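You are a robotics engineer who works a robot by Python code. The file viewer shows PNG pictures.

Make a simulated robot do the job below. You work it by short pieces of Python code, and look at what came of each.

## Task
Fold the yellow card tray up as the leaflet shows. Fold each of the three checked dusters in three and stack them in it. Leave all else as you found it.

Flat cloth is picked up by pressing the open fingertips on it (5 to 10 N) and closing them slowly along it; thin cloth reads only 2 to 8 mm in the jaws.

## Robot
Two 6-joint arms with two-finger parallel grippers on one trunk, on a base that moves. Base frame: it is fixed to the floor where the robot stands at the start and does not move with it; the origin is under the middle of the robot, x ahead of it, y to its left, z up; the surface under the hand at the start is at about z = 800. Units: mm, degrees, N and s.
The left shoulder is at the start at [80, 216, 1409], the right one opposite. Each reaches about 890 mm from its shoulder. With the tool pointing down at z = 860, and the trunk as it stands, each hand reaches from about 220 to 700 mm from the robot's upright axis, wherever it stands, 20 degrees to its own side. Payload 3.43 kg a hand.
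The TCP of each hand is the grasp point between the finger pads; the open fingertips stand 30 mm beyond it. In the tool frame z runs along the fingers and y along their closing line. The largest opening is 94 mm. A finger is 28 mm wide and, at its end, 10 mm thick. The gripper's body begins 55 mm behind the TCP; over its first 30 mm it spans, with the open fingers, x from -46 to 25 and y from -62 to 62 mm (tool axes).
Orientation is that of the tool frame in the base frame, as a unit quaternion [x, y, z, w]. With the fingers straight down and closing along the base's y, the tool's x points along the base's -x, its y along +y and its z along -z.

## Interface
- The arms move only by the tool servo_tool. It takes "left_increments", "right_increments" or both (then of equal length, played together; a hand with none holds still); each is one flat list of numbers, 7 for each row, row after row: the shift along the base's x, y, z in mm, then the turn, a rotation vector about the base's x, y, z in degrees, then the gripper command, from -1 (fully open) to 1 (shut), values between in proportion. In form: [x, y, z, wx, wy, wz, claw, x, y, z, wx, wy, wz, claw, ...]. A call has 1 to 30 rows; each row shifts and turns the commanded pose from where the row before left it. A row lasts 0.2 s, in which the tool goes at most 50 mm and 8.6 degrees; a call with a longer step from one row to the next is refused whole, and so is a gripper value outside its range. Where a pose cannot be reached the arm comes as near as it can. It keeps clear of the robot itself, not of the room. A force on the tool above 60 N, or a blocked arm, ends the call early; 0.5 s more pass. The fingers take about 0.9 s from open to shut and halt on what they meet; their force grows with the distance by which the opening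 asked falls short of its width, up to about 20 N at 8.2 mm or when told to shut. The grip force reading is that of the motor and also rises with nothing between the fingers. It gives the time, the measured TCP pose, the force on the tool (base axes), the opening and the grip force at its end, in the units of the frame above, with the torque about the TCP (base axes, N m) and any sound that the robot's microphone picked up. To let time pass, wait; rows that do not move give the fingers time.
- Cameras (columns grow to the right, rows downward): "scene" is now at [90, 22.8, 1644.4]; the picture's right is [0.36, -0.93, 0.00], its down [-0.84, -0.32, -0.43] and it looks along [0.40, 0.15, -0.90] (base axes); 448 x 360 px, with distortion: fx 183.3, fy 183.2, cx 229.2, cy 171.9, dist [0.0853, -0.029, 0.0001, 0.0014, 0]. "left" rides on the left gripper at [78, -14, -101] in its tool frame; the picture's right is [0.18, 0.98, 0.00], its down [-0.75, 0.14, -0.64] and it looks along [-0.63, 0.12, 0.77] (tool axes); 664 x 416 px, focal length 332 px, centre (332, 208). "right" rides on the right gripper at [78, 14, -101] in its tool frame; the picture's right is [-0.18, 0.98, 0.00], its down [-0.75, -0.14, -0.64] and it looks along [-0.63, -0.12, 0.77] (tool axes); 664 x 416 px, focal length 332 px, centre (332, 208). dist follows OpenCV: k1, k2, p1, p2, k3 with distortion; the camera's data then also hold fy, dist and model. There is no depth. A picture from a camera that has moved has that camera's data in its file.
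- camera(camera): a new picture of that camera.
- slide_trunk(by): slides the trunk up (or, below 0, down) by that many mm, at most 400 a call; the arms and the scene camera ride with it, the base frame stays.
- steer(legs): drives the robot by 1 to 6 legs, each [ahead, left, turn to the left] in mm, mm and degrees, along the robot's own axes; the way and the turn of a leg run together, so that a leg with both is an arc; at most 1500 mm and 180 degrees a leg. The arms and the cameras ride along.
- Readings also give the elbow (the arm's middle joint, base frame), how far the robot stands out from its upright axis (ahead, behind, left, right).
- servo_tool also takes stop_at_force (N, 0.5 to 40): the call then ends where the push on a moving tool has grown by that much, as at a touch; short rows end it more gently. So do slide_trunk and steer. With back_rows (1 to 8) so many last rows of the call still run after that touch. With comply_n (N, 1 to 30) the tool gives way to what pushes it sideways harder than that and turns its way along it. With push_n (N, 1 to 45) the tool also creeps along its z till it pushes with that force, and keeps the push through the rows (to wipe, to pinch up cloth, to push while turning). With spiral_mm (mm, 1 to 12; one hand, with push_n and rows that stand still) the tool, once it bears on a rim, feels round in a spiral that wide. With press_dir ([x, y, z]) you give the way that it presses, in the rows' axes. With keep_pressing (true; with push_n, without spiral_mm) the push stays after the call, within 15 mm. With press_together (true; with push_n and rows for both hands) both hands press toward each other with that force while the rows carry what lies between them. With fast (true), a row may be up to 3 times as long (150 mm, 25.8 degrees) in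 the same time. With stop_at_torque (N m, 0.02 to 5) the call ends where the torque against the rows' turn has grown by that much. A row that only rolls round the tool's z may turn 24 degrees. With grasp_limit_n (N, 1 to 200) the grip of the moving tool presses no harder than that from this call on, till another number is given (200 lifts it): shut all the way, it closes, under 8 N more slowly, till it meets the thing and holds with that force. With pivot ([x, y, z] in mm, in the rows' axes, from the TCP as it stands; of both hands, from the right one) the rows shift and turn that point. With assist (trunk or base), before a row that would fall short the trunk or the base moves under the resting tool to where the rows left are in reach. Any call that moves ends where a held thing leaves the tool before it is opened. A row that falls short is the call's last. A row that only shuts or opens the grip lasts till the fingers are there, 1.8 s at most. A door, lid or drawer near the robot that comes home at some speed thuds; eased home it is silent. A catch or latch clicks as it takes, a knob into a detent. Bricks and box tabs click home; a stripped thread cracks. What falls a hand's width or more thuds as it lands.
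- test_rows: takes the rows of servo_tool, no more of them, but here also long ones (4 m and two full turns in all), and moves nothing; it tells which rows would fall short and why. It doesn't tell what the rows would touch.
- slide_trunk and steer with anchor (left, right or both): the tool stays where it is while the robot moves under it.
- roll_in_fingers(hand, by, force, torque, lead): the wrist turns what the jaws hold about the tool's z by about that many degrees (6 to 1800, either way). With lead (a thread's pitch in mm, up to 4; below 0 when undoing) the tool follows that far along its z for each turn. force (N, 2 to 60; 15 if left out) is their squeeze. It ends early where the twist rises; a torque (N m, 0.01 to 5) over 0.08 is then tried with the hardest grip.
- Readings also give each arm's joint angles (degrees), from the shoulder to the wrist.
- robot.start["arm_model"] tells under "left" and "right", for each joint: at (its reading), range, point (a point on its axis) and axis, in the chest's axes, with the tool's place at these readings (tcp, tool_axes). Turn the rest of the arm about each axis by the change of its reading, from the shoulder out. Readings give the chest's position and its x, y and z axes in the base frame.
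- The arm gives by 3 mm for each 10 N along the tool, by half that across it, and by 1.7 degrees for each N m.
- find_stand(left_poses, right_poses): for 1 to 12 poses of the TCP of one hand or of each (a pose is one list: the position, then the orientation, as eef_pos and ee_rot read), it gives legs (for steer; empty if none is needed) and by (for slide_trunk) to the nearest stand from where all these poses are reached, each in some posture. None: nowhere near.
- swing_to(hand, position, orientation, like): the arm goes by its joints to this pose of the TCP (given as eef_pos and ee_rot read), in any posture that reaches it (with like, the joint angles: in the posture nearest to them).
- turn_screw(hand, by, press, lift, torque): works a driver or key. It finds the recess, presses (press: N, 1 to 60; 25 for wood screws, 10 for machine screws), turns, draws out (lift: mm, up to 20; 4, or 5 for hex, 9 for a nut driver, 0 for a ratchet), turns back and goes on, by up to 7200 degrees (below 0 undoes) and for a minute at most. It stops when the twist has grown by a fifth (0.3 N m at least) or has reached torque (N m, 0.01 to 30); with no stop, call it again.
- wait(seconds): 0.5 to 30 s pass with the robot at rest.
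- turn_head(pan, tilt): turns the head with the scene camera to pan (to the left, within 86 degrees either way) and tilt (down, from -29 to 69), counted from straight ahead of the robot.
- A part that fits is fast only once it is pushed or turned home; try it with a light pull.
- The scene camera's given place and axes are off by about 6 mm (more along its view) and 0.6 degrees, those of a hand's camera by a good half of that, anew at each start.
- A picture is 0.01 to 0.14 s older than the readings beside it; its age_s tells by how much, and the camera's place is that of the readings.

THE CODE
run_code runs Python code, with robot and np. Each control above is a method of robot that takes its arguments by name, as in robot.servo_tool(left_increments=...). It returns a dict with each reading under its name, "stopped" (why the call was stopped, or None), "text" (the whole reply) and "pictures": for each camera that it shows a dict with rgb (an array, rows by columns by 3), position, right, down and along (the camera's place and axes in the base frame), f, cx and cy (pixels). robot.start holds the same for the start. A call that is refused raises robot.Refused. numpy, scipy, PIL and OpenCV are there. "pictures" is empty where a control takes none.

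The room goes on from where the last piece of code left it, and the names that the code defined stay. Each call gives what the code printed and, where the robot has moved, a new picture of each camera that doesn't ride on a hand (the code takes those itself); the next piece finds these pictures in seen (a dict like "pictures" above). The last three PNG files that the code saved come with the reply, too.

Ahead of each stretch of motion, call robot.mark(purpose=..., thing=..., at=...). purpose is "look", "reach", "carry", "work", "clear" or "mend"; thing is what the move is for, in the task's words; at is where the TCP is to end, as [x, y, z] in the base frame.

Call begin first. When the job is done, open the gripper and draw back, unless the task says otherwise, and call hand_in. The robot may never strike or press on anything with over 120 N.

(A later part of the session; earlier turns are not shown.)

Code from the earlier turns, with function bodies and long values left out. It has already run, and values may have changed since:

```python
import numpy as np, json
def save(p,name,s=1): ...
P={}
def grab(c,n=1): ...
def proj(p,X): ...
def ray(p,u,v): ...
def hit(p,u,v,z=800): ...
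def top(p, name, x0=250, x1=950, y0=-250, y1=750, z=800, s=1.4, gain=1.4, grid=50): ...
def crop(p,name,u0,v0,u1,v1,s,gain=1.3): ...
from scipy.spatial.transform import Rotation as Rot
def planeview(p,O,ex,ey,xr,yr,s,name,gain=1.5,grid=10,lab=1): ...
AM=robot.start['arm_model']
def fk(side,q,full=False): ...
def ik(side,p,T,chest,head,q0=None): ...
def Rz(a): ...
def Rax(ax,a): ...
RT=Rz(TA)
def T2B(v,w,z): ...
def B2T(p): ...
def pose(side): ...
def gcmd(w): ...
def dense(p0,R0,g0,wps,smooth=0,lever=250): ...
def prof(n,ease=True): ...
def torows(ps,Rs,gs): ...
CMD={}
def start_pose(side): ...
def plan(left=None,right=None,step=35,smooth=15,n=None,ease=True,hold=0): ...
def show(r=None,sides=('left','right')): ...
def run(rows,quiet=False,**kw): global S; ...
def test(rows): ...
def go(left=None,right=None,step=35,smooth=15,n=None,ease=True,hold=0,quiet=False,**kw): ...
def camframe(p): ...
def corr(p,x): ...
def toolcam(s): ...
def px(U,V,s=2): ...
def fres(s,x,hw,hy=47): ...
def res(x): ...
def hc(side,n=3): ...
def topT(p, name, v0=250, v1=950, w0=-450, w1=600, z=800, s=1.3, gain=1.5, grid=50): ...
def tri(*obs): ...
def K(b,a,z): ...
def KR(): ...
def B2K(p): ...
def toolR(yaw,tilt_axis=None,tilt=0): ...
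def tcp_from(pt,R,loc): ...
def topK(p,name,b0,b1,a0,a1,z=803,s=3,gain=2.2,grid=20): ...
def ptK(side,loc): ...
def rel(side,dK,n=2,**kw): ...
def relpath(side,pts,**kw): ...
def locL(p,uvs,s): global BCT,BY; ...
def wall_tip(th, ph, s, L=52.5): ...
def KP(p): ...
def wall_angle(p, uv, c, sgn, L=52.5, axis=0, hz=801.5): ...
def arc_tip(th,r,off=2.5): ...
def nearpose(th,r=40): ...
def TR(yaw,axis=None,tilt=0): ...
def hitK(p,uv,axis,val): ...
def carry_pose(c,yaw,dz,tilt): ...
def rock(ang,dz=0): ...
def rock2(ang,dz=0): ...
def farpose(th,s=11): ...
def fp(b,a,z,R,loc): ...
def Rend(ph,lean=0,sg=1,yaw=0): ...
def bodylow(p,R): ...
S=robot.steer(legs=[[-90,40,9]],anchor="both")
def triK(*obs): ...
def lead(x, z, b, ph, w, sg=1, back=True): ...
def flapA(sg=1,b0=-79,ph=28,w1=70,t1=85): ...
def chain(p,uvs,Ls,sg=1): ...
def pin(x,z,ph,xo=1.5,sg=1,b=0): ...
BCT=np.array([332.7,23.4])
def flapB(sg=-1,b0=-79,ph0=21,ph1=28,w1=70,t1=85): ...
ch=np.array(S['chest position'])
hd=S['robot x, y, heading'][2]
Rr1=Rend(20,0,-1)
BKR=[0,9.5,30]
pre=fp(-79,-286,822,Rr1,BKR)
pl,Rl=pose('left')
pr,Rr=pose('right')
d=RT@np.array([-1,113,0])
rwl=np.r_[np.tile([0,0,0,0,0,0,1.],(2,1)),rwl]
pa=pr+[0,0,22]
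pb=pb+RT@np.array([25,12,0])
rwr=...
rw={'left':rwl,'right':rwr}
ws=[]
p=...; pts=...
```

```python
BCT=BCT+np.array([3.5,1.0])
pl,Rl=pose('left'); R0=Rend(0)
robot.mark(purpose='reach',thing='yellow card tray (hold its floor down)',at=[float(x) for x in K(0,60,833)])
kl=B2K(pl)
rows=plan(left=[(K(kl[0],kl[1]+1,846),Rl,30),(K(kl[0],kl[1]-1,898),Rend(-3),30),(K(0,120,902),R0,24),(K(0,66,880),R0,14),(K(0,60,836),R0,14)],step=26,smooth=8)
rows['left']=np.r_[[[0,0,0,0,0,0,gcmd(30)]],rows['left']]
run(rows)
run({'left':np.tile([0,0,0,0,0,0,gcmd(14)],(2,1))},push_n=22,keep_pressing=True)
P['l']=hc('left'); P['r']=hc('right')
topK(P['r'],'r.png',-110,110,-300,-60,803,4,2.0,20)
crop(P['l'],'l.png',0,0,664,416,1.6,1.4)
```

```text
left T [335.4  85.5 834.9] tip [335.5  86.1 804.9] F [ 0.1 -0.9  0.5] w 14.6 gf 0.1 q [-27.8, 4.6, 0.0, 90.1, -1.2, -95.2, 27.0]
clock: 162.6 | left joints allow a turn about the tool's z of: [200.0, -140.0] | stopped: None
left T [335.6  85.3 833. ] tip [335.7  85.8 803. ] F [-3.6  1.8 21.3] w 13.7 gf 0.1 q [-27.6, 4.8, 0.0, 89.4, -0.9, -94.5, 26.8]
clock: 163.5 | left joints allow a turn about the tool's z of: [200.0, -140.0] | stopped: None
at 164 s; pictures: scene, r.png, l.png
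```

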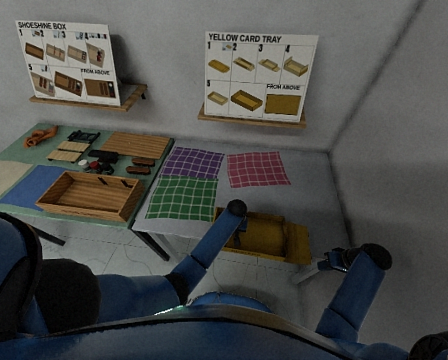

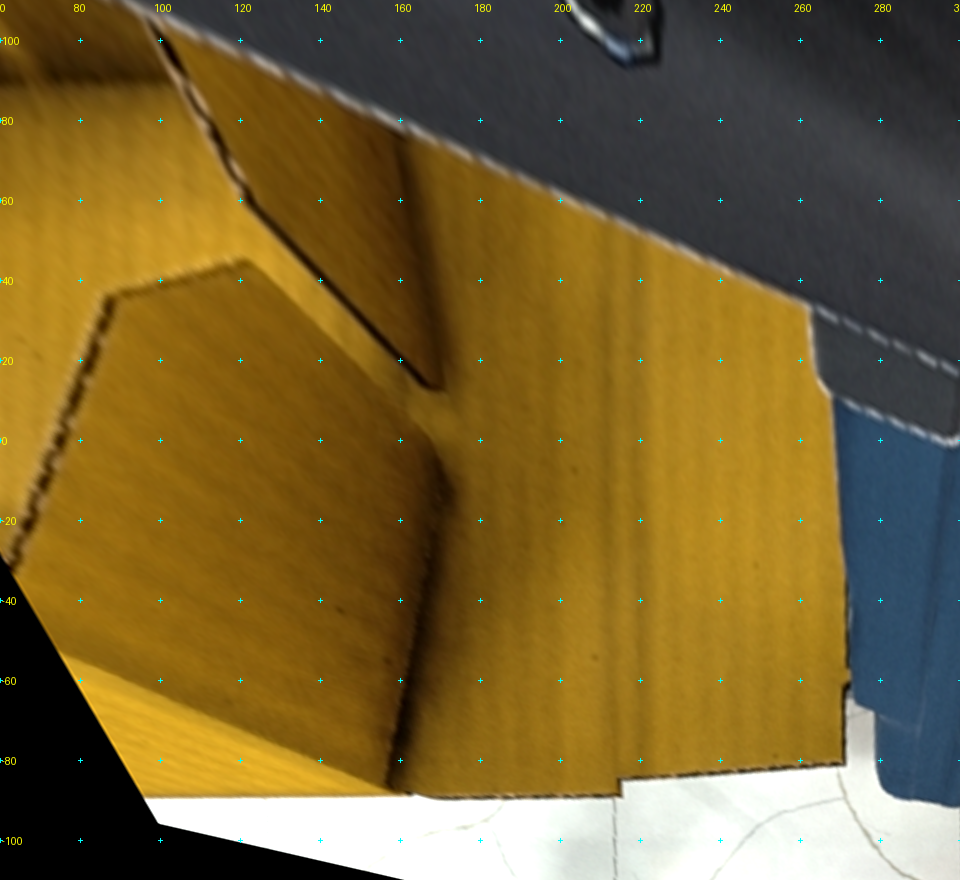

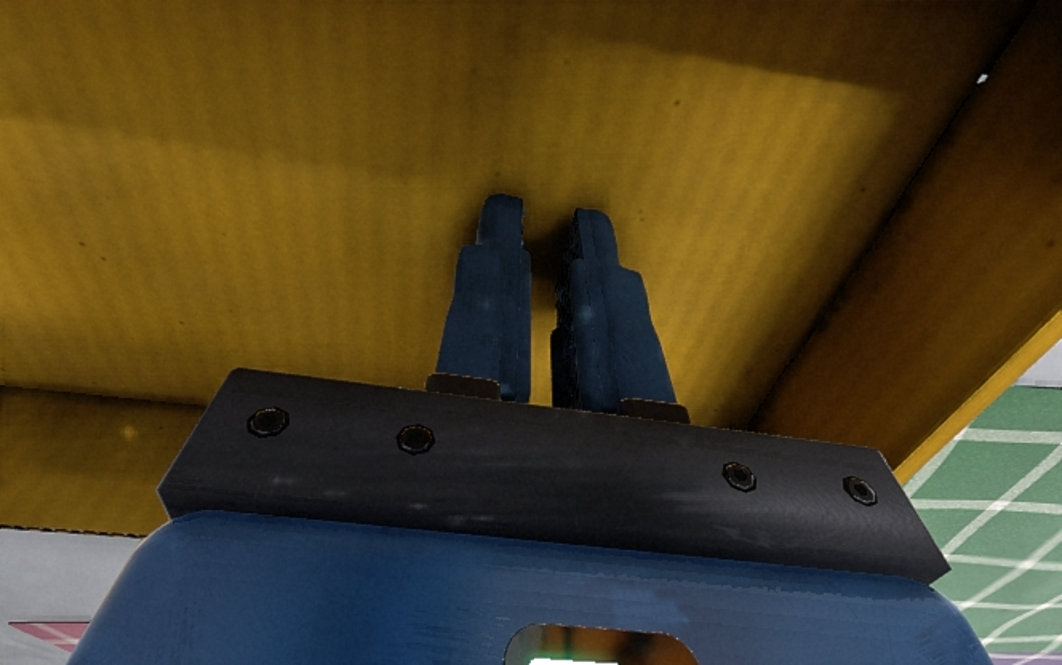

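```python
BCT=BCT+np.array([0.2,2.4])
wp=flapB(-1,-77)
rows=plan(right=wp,step=17,smooth=3); t=test(rows)
robot.mark(purpose='work',thing='yellow card tray (raise the right end wall)',at=[float(x) for x in wp[-1][0]])
if 'every row' in t['text']:
    run(rows,stop_at_force=None) if False else run(rows)
    show(sides=('left',))
    P['l']=hc('left'); P['r']=hc('right'); P['s']=grab('scene',6)
    crop(P['r'],'r.png',0,0,664,416,1.6,1.4); crop(P['s'],'s.png',200,170,380,300,6,1.8)
```

```text
16 rows: every row is in reach
right T [ 333.5 -200.8  906.8] tip [ 333.7 -188.2  879.6] F [-3.1 -1.3  1.3] w 69.3 gf 0.1 q [18.8, 1.1, 0.0, 103.6, 25.3, -110.9, -10.4]
clock: 167.1 | right joints allow a turn about the tool's z of: [180.0, -160.0] | stopped: None
left T [335.6  85.3 833. ] tip [335.7  85.7 803. ] F [-2.6  1.7 22.3] w 13.7 gf 0.0 q [-27.5, 4.8, 0.0, 89.3, -0.9, -94.4, 26.8]
clock: 167.1 | right joints allow a turn about the tool's z of: [180.0, -160.0] | stopped: None
at 167 s; pictures: scene, r.png, s.png
```

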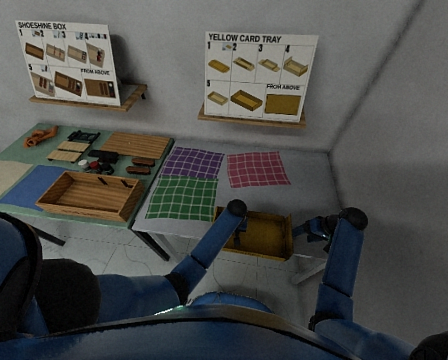

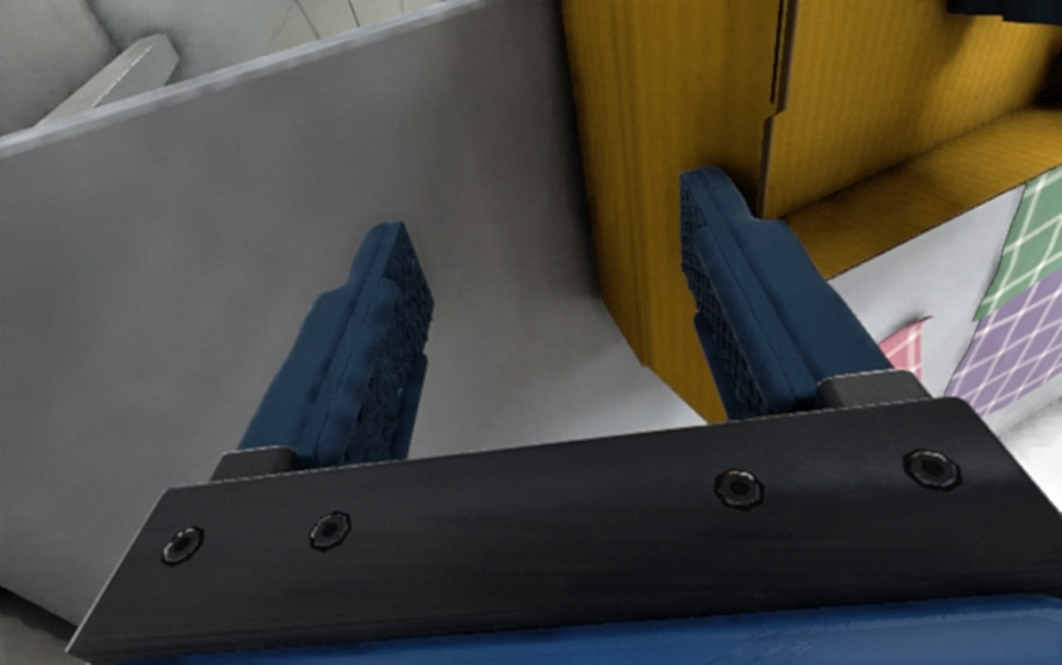

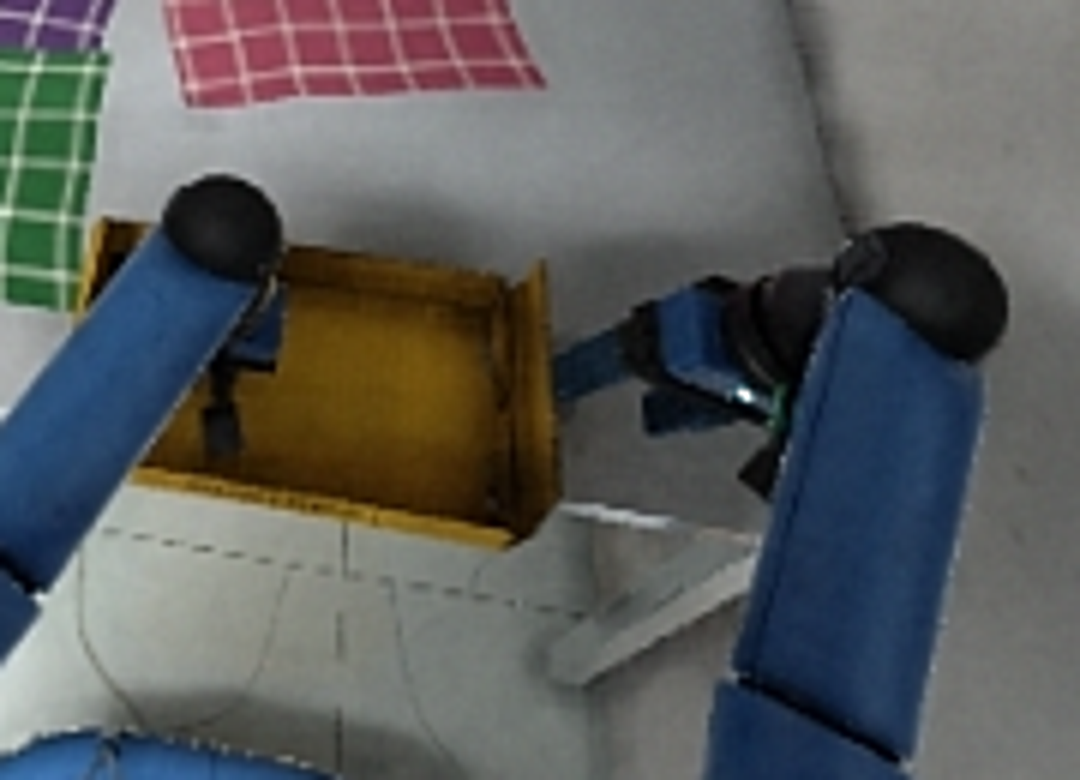

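```python
wp=[lead(x,z,0,ph,70,-1) for x,z,ph in [(1,898,24),(-10,896.5,23),(-19,893,22),(-28,886.5,21),(-35,879,19),(-41,869,18)]]
rows=plan(right=wp,step=12,smooth=2); t=test(rows)
robot.mark(purpose='work',thing='yellow card tray (roll the right inner wall over the ears)',at=[float(x) for x in wp[-1][0]])
if 'every row' in t['text']:
    run(rows,stop_at_force=20)
    P['l']=hc('left'); P['r']=hc('right'); P['s']=grab('scene',6)
    crop(P['r'],'r.png',0,0,664,416,1.6,1.6); crop(P['s'],'s.png',200,170,380,300,6,1.8)
```

```text
8 rows: every row is in reach
right T [ 334.1 -147.6  885.1] tip [ 334.2 -138.1  856.6] F [-1.8 -3.8  6.5] w 69.7 gf 0.0 q [6.9, -1.6, 0.0, 104.1, 18.8, -104.1, -2.1]
clock: 170.0 | right joints allow a turn about the tool's z of: [170.0, -170.0] | stopped: None
at 170 s; pictures: scene, r.png, s.png
```

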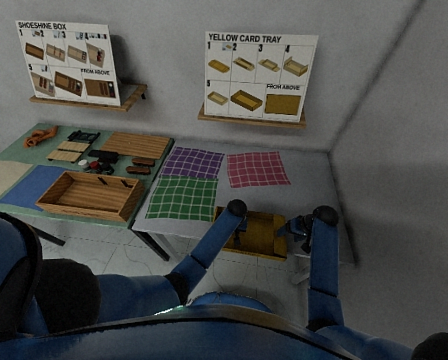

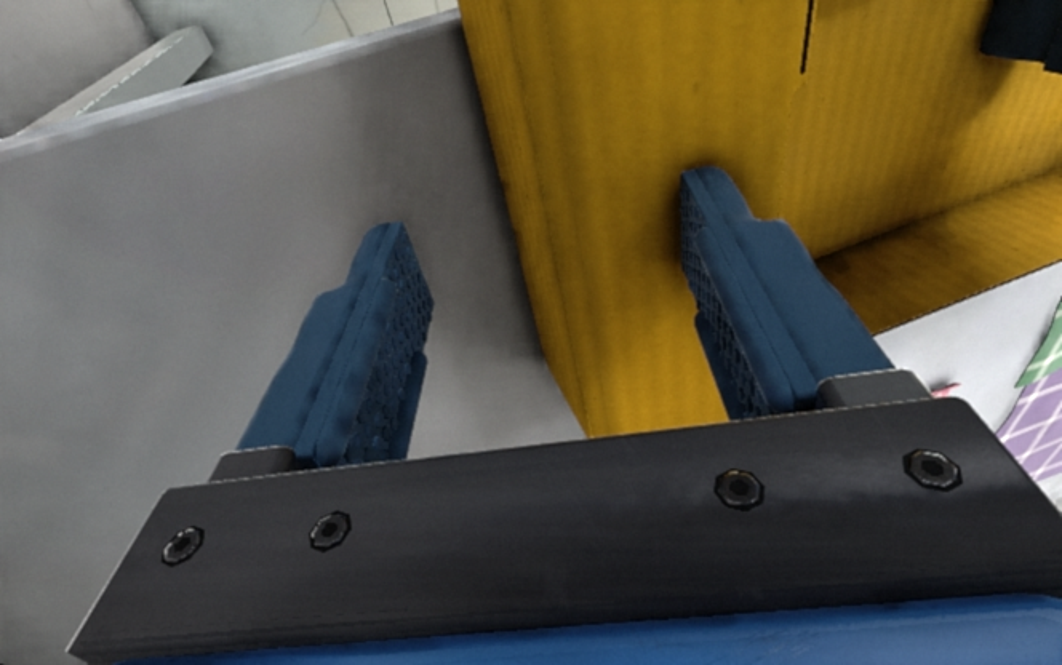

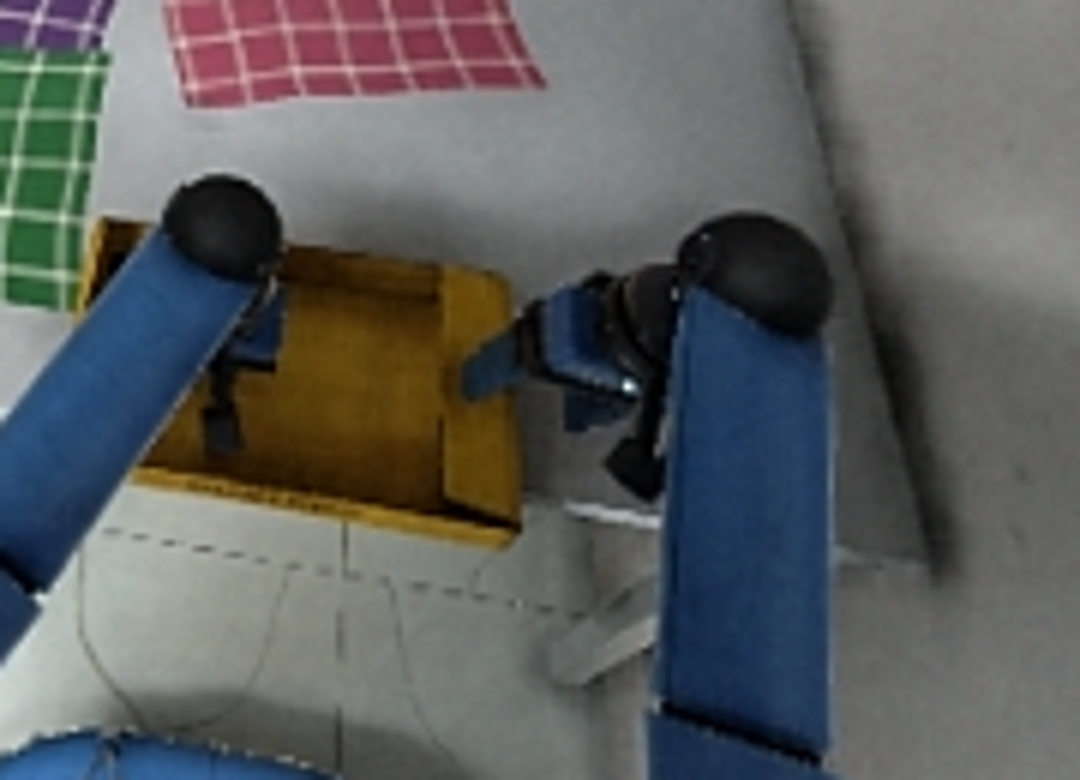

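```python
wp=[pin(-42,857,16,3,-1),pin(-41,846,13,2.5,-1),pin(-36,836,10,2,-1),pin(-31,831,8,2,-1)]
print([ (np.round(B2K(w[0]),1),round(w[2],1)) for w in wp], np.round(B2K(pose('right')[0]),1))
rows=plan(right=wp,step=8,smooth=2); t=test(rows)
robot.mark(purpose='work',thing='yellow card tray (roll the right inner wall down inside)',at=[float(x) for x in wp[-1][0]])
if 'every row' in t['text']:
    run(rows,stop_at_force=18)
    P['l']=hc('left'); P['r']=hc('right'); P['s']=grab('scene',6)
    crop(P['r'],'r.png',0,0,664,416,1.6,1.6); crop(P['s'],'s.png',200,170,380,300,6,1.8)
```

```text
[(array([   0. , -153. ,  879.4]), np.float64(46.8)), (array([   0. , -151.7,  870.2]), np.float64(44.6)), (array([   0. , -152.4,  862.2]), np.float64(38.6)), (array([  -0. , -153.9,  858.4]), np.float64(33.3))] [  -0.1 -174.4  885.1]
10 rows: every row is in reach
right T [ 334.8 -125.7  859. ] tip [ 334.8 -121.5  829.3] F [-0.5  1.9  6.8] w 33.5 gf 1.6 q [-2.7, -2.0, 0.0, 101.4, 8.1, -99.0, 4.5]
clock: 172.7 | right joints allow a turn about the tool's z of: [160.0, -170.0] | stopped: None
at 173 s; pictures: scene, r.png, s.png
```

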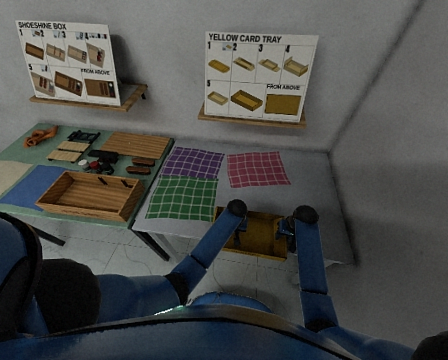

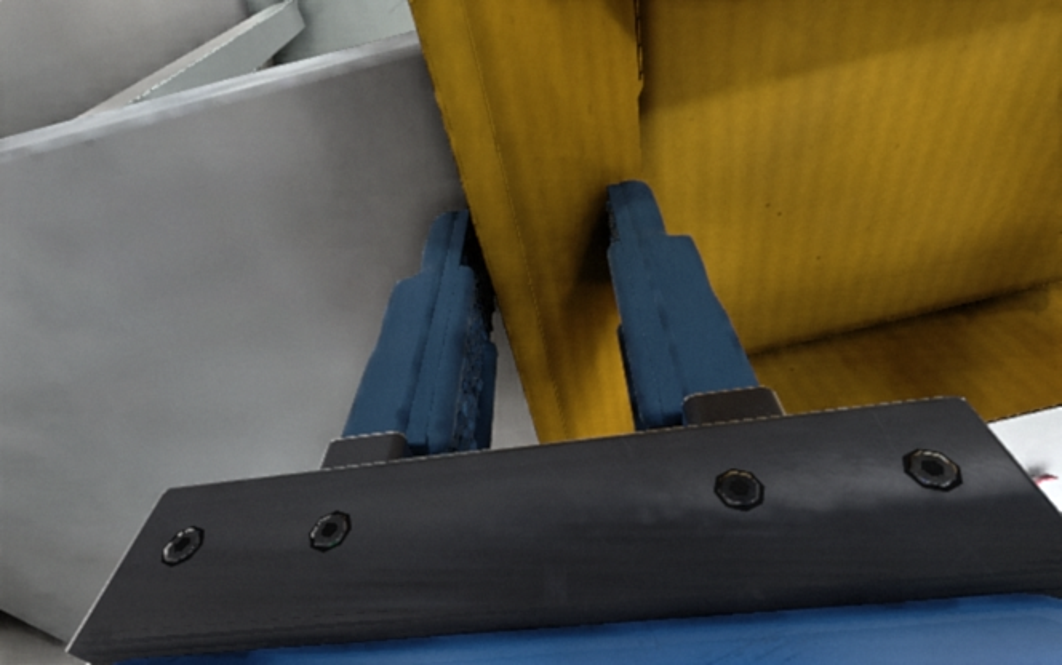

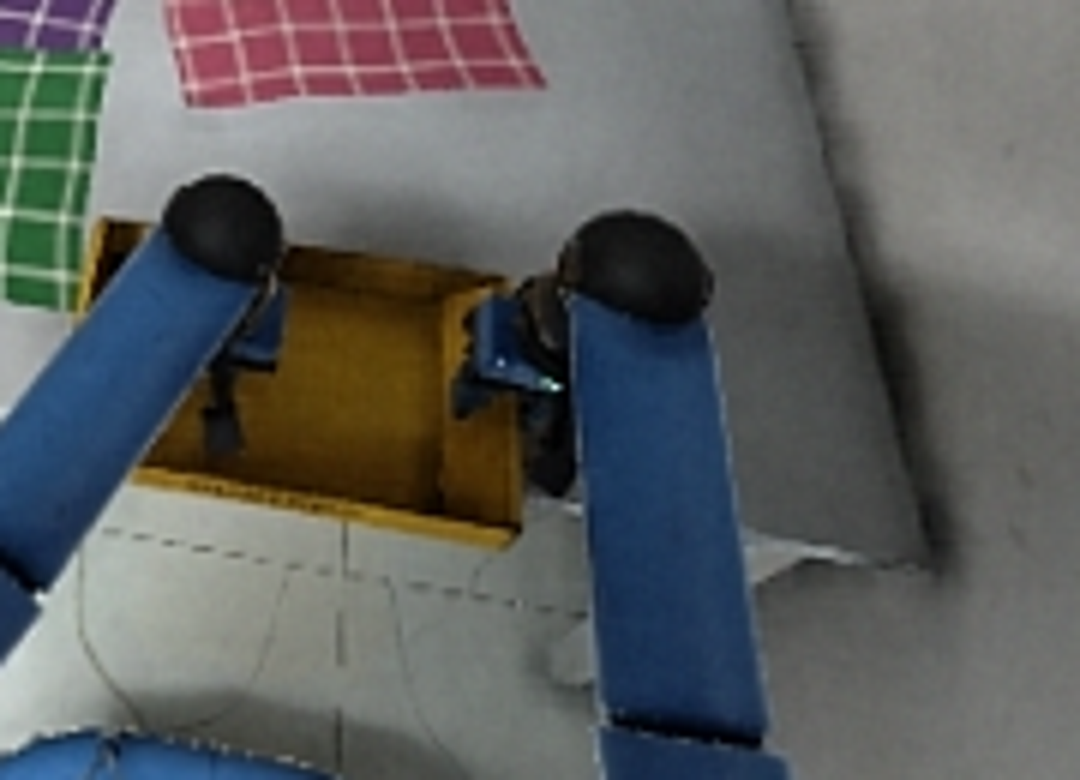

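```python
robot.mark(purpose='work',thing='yellow card tray (press the right inner wall out against the ears)',at=[float(x) for x in K(0,-160,843)])
go(right=[(K(0,-151.5,850),Rend(3,0,-1),32),(K(0,-151,842),Rend(0,0,-1),31)],step=7,smooth=2,stop_at_force=18)
if not S['stopped']:
    go(right=[(K(0,-155.5,842),Rend(0,0,-1),21),(K(0,-160,843),Rend(0,0,-1),10),(K(0,-160,843),Rend(0,0,-1),0)],n=6,smooth=0,ease=False,hold=1)
P['l']=hc('left'); P['r']=hc('right'); P['s']=grab('scene',6)
crop(P['r'],'r.png',0,0,664,416,1.6,1.8); crop(P['s'],'s.png',200,170,380,300,6,1.8)
print(S['right_torque'])
```

```text
right T [ 334.8 -124.3  841.2] tip [ 334.9 -124.5  811.2] F [0.  0.8 3.9] w 30.8 gf 0.9 q [-7.9, -1.7, 0.0, 98.3, -0.4, -96.5, 8.3]
clock: 174.8 | right joints allow a turn about the tool's z of: [160.0, -180.0] | stopped: None
right T [ 334.4 -132.9  843. ] tip [ 334.4 -132.5  813. ] F [1.9 3.1 3. ] w 14.6 gf 17.8 q [-5.8, -1.8, 0.0, 98.7, 0.8, -97.0, 6.5]
clock: 176.9 | right joints allow a turn about the tool's z of: [160.0, -170.0] | stopped: None
[0.66, 0.13, 0.17]
at 177 s; pictures: scene, r.png, s.png
```

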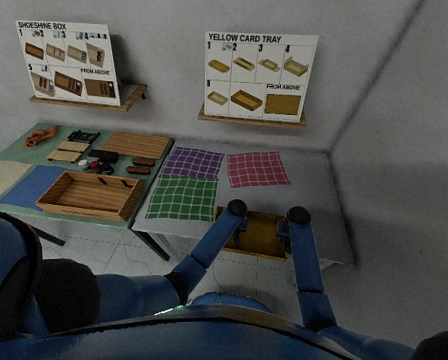

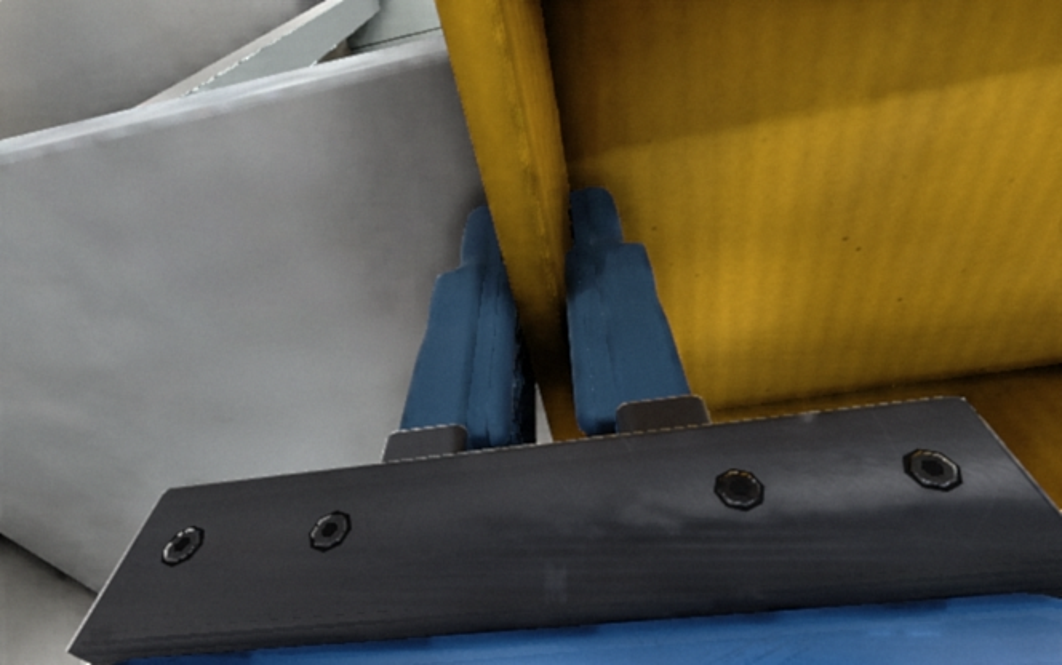

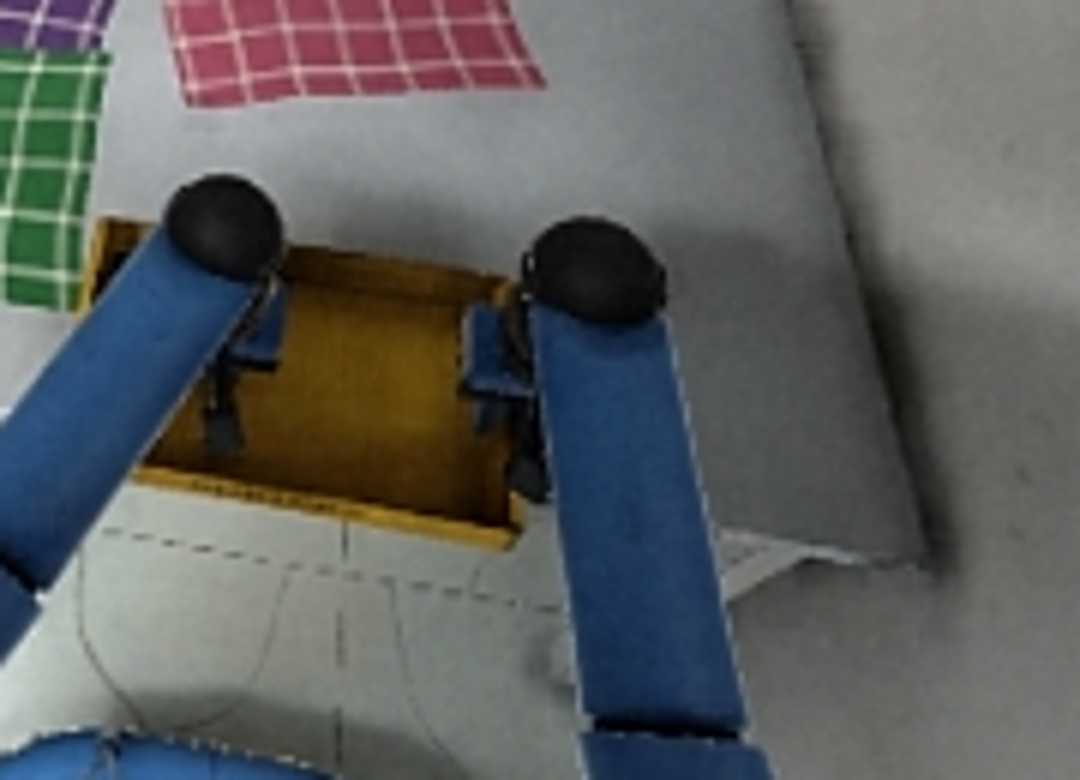

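```python
robot.mark(purpose='work',thing='yellow card tray (press the right tabs into their slots)',at=[float(x) for x in K(0,-162.5,840)])
CMD['right']=(K(0,-160,843),Rend(0,0,-1))
rows=plan(right=[(K(0,-162.5,843),Rend(-6.5,0,-1),0)],n=4,smooth=0,ease=False)
CMD['right']=(K(0,-162.5,843),Rend(-6.5,0,-1))
r2=plan(right=[(K(0,-162.5,831.5),Rend(-6.5,0,-1),0)],n=5,smooth=0,ease=False,hold=1)
CMD.clear()
run({'right':np.r_[rows['right'],r2['right']]})
print(S['right_torque']); show(sides=('left',))
P['l']=hc('left'); P['r']=hc('right'); P['s']=grab('scene',6)
crop(P['r'],'r.png',0,0,664,416,1.6,1.8); crop(P['s'],'s.png',200,170,380,300,6,1.8)
```

```text
right T [ 334.6 -134.1  839.7] tip [ 334.8 -137.1  809.8] F [-2.9  5.4 24.2] w 14.9 gf 18.0 q [-9.2, -1.3, 0.0, 97.3, -5.5, -96.7, 9.0]
clock: 179.0 | right joints allow a turn about the tool's z of: [160.0, -180.0] | heard: click, click | stopped: None
[0.97, 0.01, 0.05]
left T [335.9  84.4 833. ] tip [336.2  84.7 803. ] F [ 0.2 -3.1 22.4] w 14.2 gf 0.1 q [-27.6, 5.0, 0.0, 89.0, -0.7, -94.0, 26.7]
clock: 179.0 | right joints allow a turn about the tool's z of: [160.0, -180.0] | heard: click, click | stopped: None
at 179 s; pictures: scene, r.png, s.png
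```

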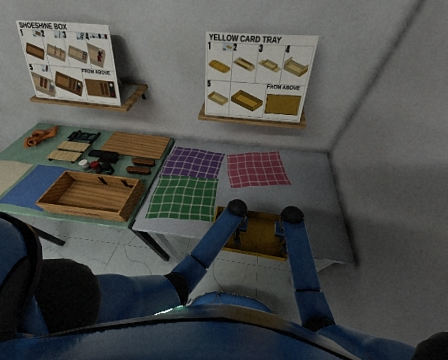

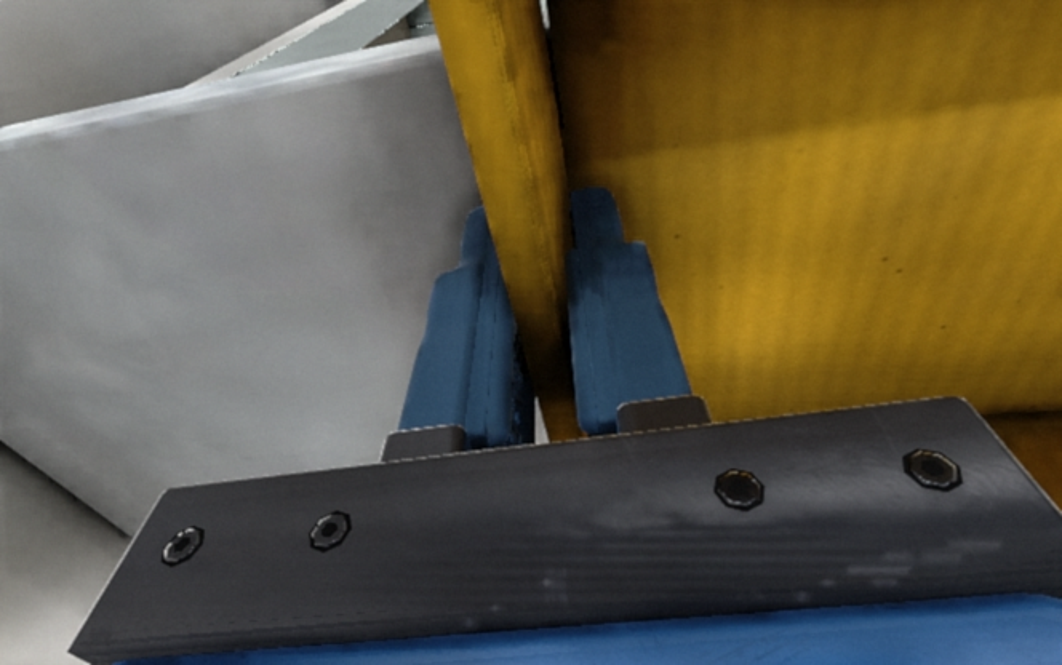

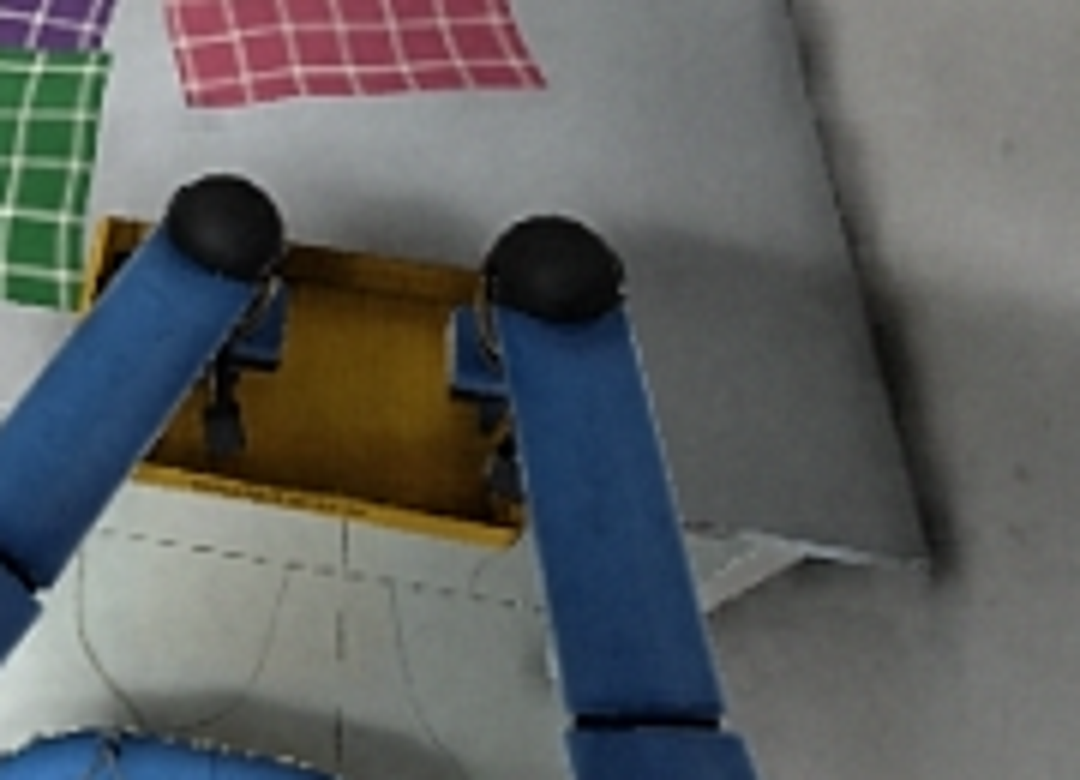

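```python
print(robot.start['text'] if 'text' in robot.start else robot.start.keys())
for s in ('left','right'):
    print(s,{k:np.round(np.array(v,float),2).tolist() for k,v in AM[s].items()})
print(list(P.keys()))
s0=robot.start['pictures']['scene']; print(s0['position'],P['s']['position'])
crop(s0,'s0.png',0,0,448,360,2.5,1.4)
```

```text
clock: 0.0
left_eef_pos: [493.6, 337.0, 953.6]
left_ee_rot: [0.0, 1.0, 0.0, 0.0]
left_wrist_force: [0.0, 0.0, 0.0]
left_torque: [0.0, 0.0, 0.0]
left_grip_width: 94.0
left_gripper_force: 0.0
left_joint angles: [16.4, 14.2, 0.0, 99.2, 0.0, -113.4, -16.4]
left_elbow: [200.0, 251.0, 1067.0]
right_eef_pos: [605.1, -108.5, 1003.9]
right_ee_rot: [0.0, 1.0, 0.0, 0.0]
right_wrist_force: [0.0, 0.0, 0.0]
right_torque: [0.0, 0.0, 0.0]
right_grip_width: 94.0
right_gripper_force: 0.1
right_joint angles: [-11.5, 32.8, 0.0, 79.2, 0.0, -112.0, 11.5]
right_elbow: [303.0, -170.0, 1125.0]
trunk travel left (down, up): [-741.0, 99.0]
robot x, y, heading: [-2.7, -0.3, -0.1]
stands out: [650.0, 330.0, 400.0, 300.0]
chest position: [0.4, 0.1, 1409.1]
chest axes: [[1.0, 0.0, -0.0003], [0.0, 1.0, 0.0], [0.0003, 0.0, 1.0]]
head pan, tilt: [20.8, 64.6]
left {'at': [16.36, 14.17, 0.0, 99.2, 0.0, -113.36, -16.35], 'range': [[-107.0, 107.0], [-66.0, 124.0], [0.0, 0.0], [2.0, 147.0], [-164.0, 164.0], [-115.0, 115.0], [-172.0, 172.0]], 'point': [[79.6, 215.6, 102.1], [79.6, 215.6, 0.2], [105.2, 223.1, -105.2], [199.3, 250.7, -342.1], [302.9, 281.1, -335.7], [493.1, 336.9, -250.0], [493.1, 336.9, -320.0]], 'axis': [[-0.0, 0.0, 1.0], [0.28, -0.96, 0.0], [0.0, 0.0, 0.0], [0.28, -0.96, 0.0], [-0.88, -0.26, -0.4], [0.28, -0.96, 0.0], [-0.0, -0.0, 1.0]], 'slides': [0.0, 0.0, 0.0, 0.0, 0.0, 0.0, 0.0], 'tcp': [493.1, 336.9, -455.0], 'tool_axes': [[-1.0, -0.0, -0.0], [-0.0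, 1.0, 0.0], [0.0, 0.0, -1.0]]}
right {'at': [-11.53, 32.78, 0.0, 79.2, 0.0, -112.0, 11.52], 'range': [[-107.0, 107.0], [-66.0, 124.0], [0.0, 0.0], [2.0, 147.0], [-164.0, 164.0], [-115.0, 115.0], [-172.0, 172.0]], 'point': [[79.6, -215.7, 102.1], [79.6, -215.7, 0.2], [137.3, -203.9, -91.2], [302.5, -170.2, -284.4], [408.4, -148.6, -280.6], [604.6, -108.6, -199.7], [604.6, -108.6, -269.7]], 'axis': [[0.0, 0.0, -1.0], [0.2, -0.98, 0.0], [0.0, 0.0, 0.0], [0.2, -0.98, 0.0], [0.91, 0.19, 0.37], [0.2, -0.98, 0.0], [0.0, -0.0, -1.0]], 'slides': [0.0, 0.0, 0.0, 0.0, 0.0, 0.0, 0.0], 'tcp': [604.6, -108.6, -404.7], 'tool_axes': [[-1.0, -0.0, 0.0], [-0.0, 1.0, -0.0], [0.0, -0.0, -1.0]]}
['scene', 'left', 'right', 's2', 'l0', 'r0', 'l1', 's3', 'l2', 'l3', 's4', 'r1', 'l4', 'l5', 'r2', 'r3', 'r4', 'l6', 'r5', 'r6', 'l7', 'r7', 's5', 'r8', 'l8', 'r9', 'r10', 'r11', 'r12', 'l9', 'r13', 'l10', 'r14', 'l11', 'l12', 'r15', 'r16', 'r17', 'l13', 'r18', 'r19', 'r20', 'l14', 'l15', 'l16', 'l17', 'l18', 'l19', 'l20', 'l21', 'l22', 'r21', 'l23', 'r22', 'l24', 'l25', 'l26', 's', 'l', 'r']
[  90.    22.8 1644.4] [   6.3   61.6 1660.7]
at 179 s; pictures: s0.png
```

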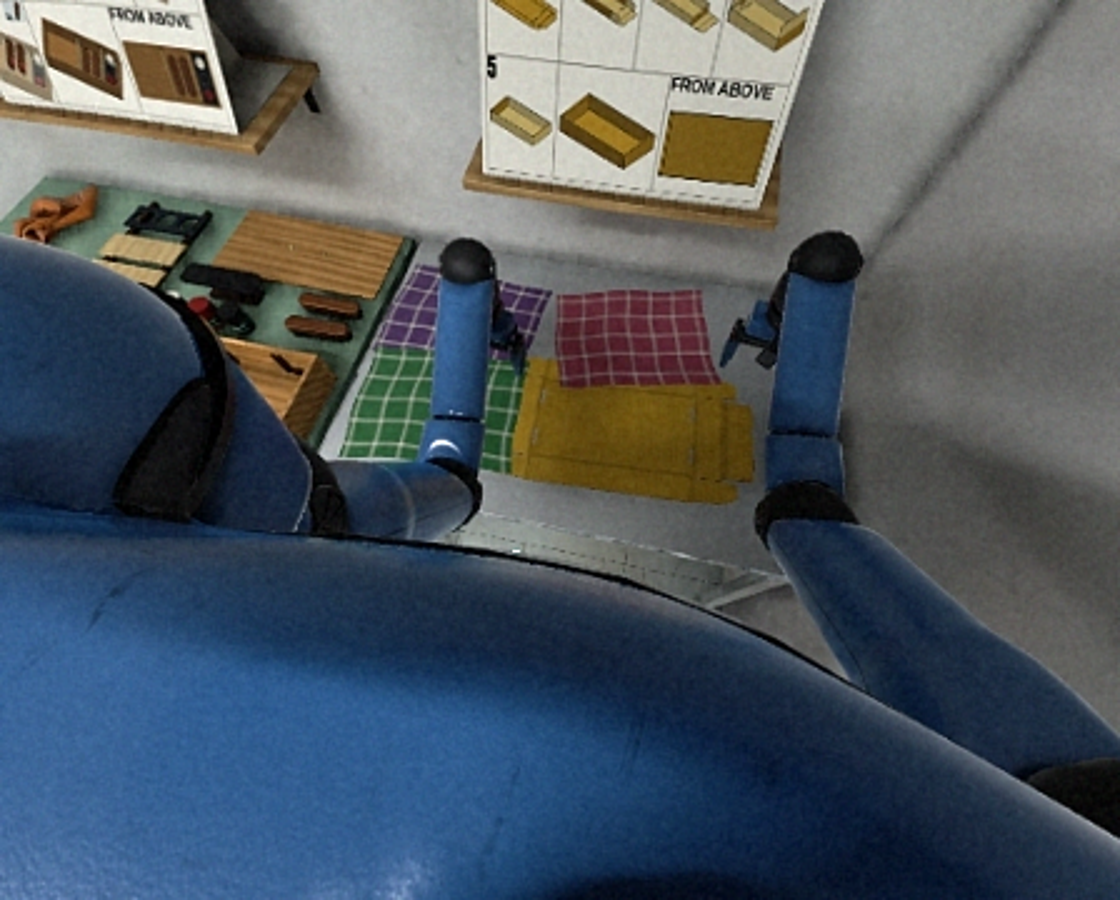

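```python
P['s']=grab('scene',10); s1=P['s']
crop(s1,'a.png',185,85,325,165,8,1.3); crop(s0,'b.png',175,40,330,120,8,1.3)
crop(s1,'c.png',100,200,360,360,4,2.0)
```

```text
at 179 s; pictures: a.png, b.png, c.png
```

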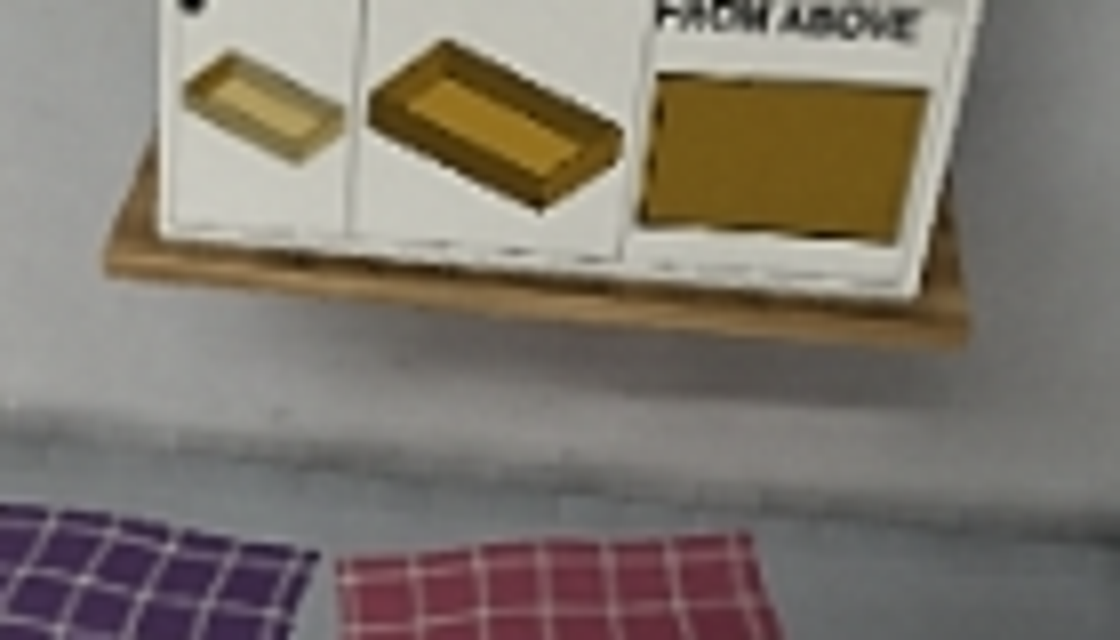

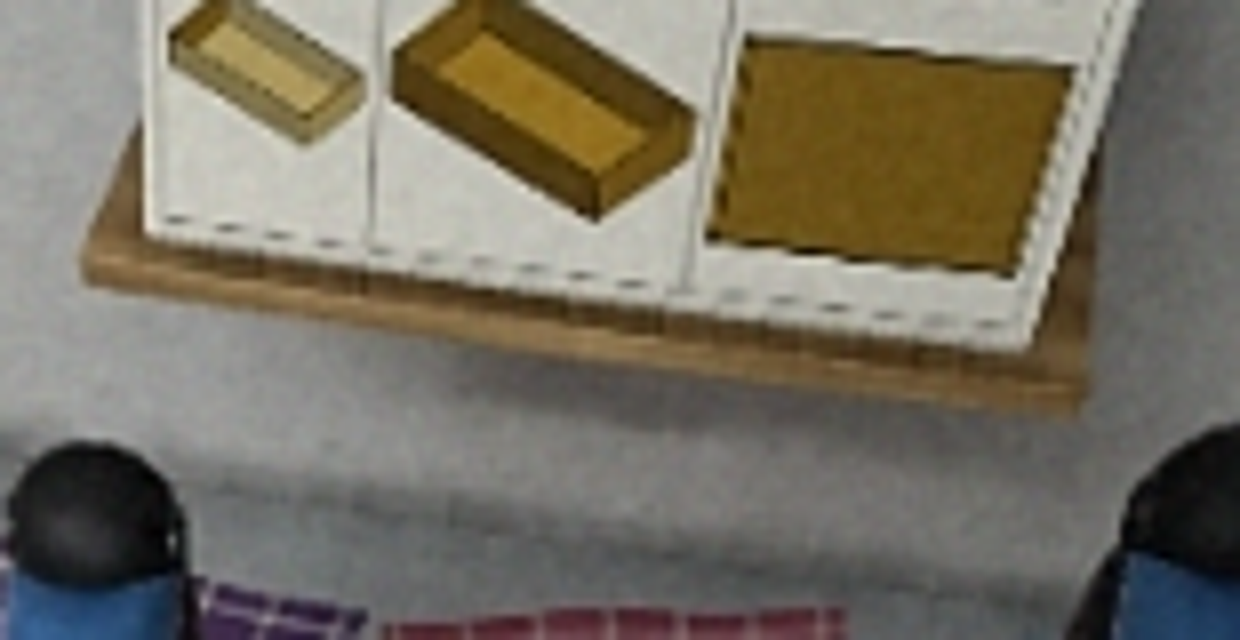

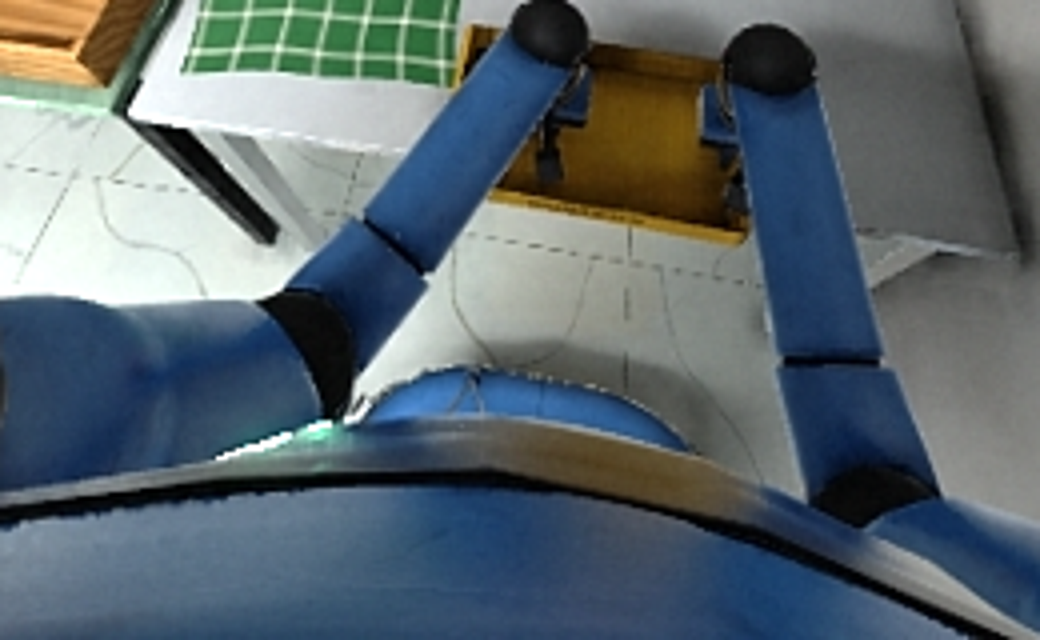

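```python
def cp(U,V,u0,v0,s): return np.array([u0+U/s-.5,v0+V/s-.5])
for nm,a,b in [('shelf FL bottom',(105,277),(83,283)),('shelf FR bottom',(968,348),(1079,416)),('shelf FR top',(972,323),(1088,385)),('leaflet BL',(160,238),(146,238)),('leaflet BR',(915,299),(1026,349)),('pic corner',(893,246),(1014,277)),('pic corner2',(657,73),(745,33)),('red far right',(750,534),(845,608))]:
    print(nm,tri((s1,cp(*a,185,85,8)),(s0,cp(*b,175,40,8))))
for nm,uv in [('wall/table junction',(600,480))]:
    print(nm,np.round(B2T(hit(s1,*cp(*uv,185,85,8),800))))
for z in (0,200,300,400):
    print(z,[np.round(B2T(hit(s1,*cp(*uv,100,200,4),z))[:2]).tolist() for uv in [(365,415),(410,380),(480,367),(560,378),(630,405),(690,450)]])
print('legs',[np.round(B2T(hit(s1,*cp(*uv,100,200,4),0))[:2]).tolist() for uv in [(268,242),(315,250),(768,325)]])
```

```text
shelf FL bottom (array([ 697.7,  311.9, 1145.2]), 0.66)
shelf FR bottom (array([ 682.7, -158.3, 1162.5]), 0.6)
shelf FR top (array([ 690. , -157.7, 1172.5]), 0.43)
leaflet BL (array([ 710.9,  280.5, 1164.6]), 0.02)
leaflet BR (array([ 708.7, -130.8, 1171.3]), 0.77)
pic corner (array([ 759.7, -123.7, 1167.6]), 0.41)
pic corner2 (array([ 779.2,   18.5, 1245.7]), 0.41)
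red far right (array([ 924.2, -130.1,  779.1]), 0.29)
wall/table junction [948.  -3. 800.]
0 [[73.0, 347.0], [134.0, 280.0], [172.0, 156.0], [179.0, 6.0], [161.0, -124.0], [115.0, -230.0]]
200 [[66.0, 313.0], [120.0, 253.0], [154.0, 144.0], [160.0, 13.0], [143.0, -102.0], [103.0, -195.0]]
300 [[62.0, 295.0], [113.0, 240.0], [144.0, 138.0], [150.0, 16.0], [134.0, -91.0], [97.0, -178.0]]
400 [[59.0, 278.0], [105.0, 227.0], [135.0, 133.0], [140.0, 19.0], [126.0, -79.0], [91.0, -160.0]]
legs [[315.0, 626.0], [315.0, 526.0], [328.0, -378.0]]
at 179 s; pictures: none, as the robot has not moved
```

```python
L1,L2=364.3,319.7
def armT(side,pT,RTool,st):
    # st=(v,w,heading in T,chest z); pose in the table frame
    v,w,th,cz=st; sg=1 if side=='left' else -1
    c,s=np.cos(np.radians(th)),np.sin(np.radians(th))
    Sh=np.array([v+79.6*c-sg*215.6*s,w+79.6*s+sg*215.6*c,cz])
    W=pT-205*RTool[:,2]; dv=W-Sh; d=np.hypot(*dv[:2]); D=np.linalg.norm(dv); h=np.r_[dv[:2]/d,0]
    Dc=min(D,L1+L2-.01)
    a=np.arccos(np.clip((L1**2+Dc**2-L2**2)/(2*L1*Dc),-1,1)); e=np.arctan2(dv[2],d)-a
    E=Sh+L1*(np.cos(e)*h+np.sin(e)*np.array([0,0,1.]))
    f=W-E; ep=np.arctan2(f[2],f@h)+np.radians(6.63); ax=np.cos(ep)*h+np.sin(ep)*np.array([0,0,1.])
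    q2=np.degrees(e)+90-5.85; q4=90+np.degrees(ep)-q2
    q6=np.degrees(np.arccos(np.clip(ax@RTool[:,2],-1,1)))
    q1=(np.degrees(np.arctan2(h[1],h[0]))-th+180)%360-180
    sp=[np.r_[Sh+(E-Sh)*t,58] for t in (.3,.55,.8,1)]+[np.r_[W-ax*t,r] for t,r in ((0,48),(45,40),(90,40),(135,40),(180,42),(225,45),(270,48))]
    for x,y,z,r in [(0,0,-150,42),(0,0,-110,42),(-10,35,-75,36),(-10,-35,-75,36),(78,-sg*14,-105,28),(45,0,-120,32),(0,0,-25,22),(0,0,10,18)]:
        sp.append(np.r_[pT+RTool@np.array([x,y,z]),r])
    return dict(Sh=Sh,E=E,W=W,D=D,q1=q1,q2=q2,q4=q4,q6=q6,sp=np.array(sp))
def boxd(sp,lo,hi):
    d=np.maximum(np.maximum(np.array(lo)-sp[:,:3],sp[:,:3]-np.array(hi)),0)
    return (np.linalg.norm(d,axis=1)-sp[:,3]).min()
def margins(pl,Rl,pr,Rr,st):
    A=armT('left',pl,Rl,st);B=armT('right',pr,Rr,st)
    dd=np.linalg.norm(A['sp'][:,None,:3]-B['sp'][None,:,:3],axis=2)-A['sp'][:,None,3]-B['sp'][None,:,3]
    sp=np.r_[A['sp'],B['sp']]; up=np.r_[A['sp'][:11],B['sp'][:11]]
    v,w,th,cz=st
    return dict(arm=dd.min(),reach=680-max(A['D'],B['D']),q6=3*(115-max(A['q6'],B['q6'])),q4=3*(147-max(A['q4'],B['q4'])),
      shelf=min(boxd(sp,[675,-165,1145],[950,320,1600]),boxd(sp,[660,660,1130],[950,1200,1600])),table=boxd(up,[287,-430,700],[950,1500,800]),wall=(sp[:,1]-sp[:,3]).min()+424,
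      box=boxd(sp,[300,590,800],[950,1200,900]),torso=(np.hypot(sp[4:,0]-v,sp[4:,1]-w)-sp[4:,3]).min()-140)
def fm(m): return ' '.join(f'{k}={v:.0f}' for k,v in m.items())
st0=(-89.5,46.9,-0.2,1409.4)
pl,Rl=pose('left');pr,Rr=pose('right')
a=armT('right',B2T(pr),RT.T@Rr,st0); print({k:np.round(v,1) for k,v in a.items() if k!='sp'},S['right_joint angles'],B2T(S['right_elbow']))
print(fm(margins(B2T(pl),RT.T@Rl,B2T(pr),RT.T@Rr,st0)))
topT(P['s'],'s.png',280,960,-250,600,801,1.6,1.5)
```

```text
{'Sh': array([ -10.7, -169. , 1409.4]), 'E': array([  18.2, -164.4, 1046.3]), 'W': array([ 333.9, -113.9, 1043.7]), 'D': np.float64(505.4), 'q1': np.float64(9.3), 'q2': np.float64(-1.3), 'q4': np.float64(97.4), 'q6': np.float64(96.8)} [-9.2, -1.3, 0.0, 97.3, -5.5, -96.7, 9.0] [  21.49060644 -165.3981978  1046.        ]
arm=68 reach=143 q6=55 q4=149 shelf=308 table=190 wall=198 box=402 torso=34
at 179 s; pictures: s.png
```

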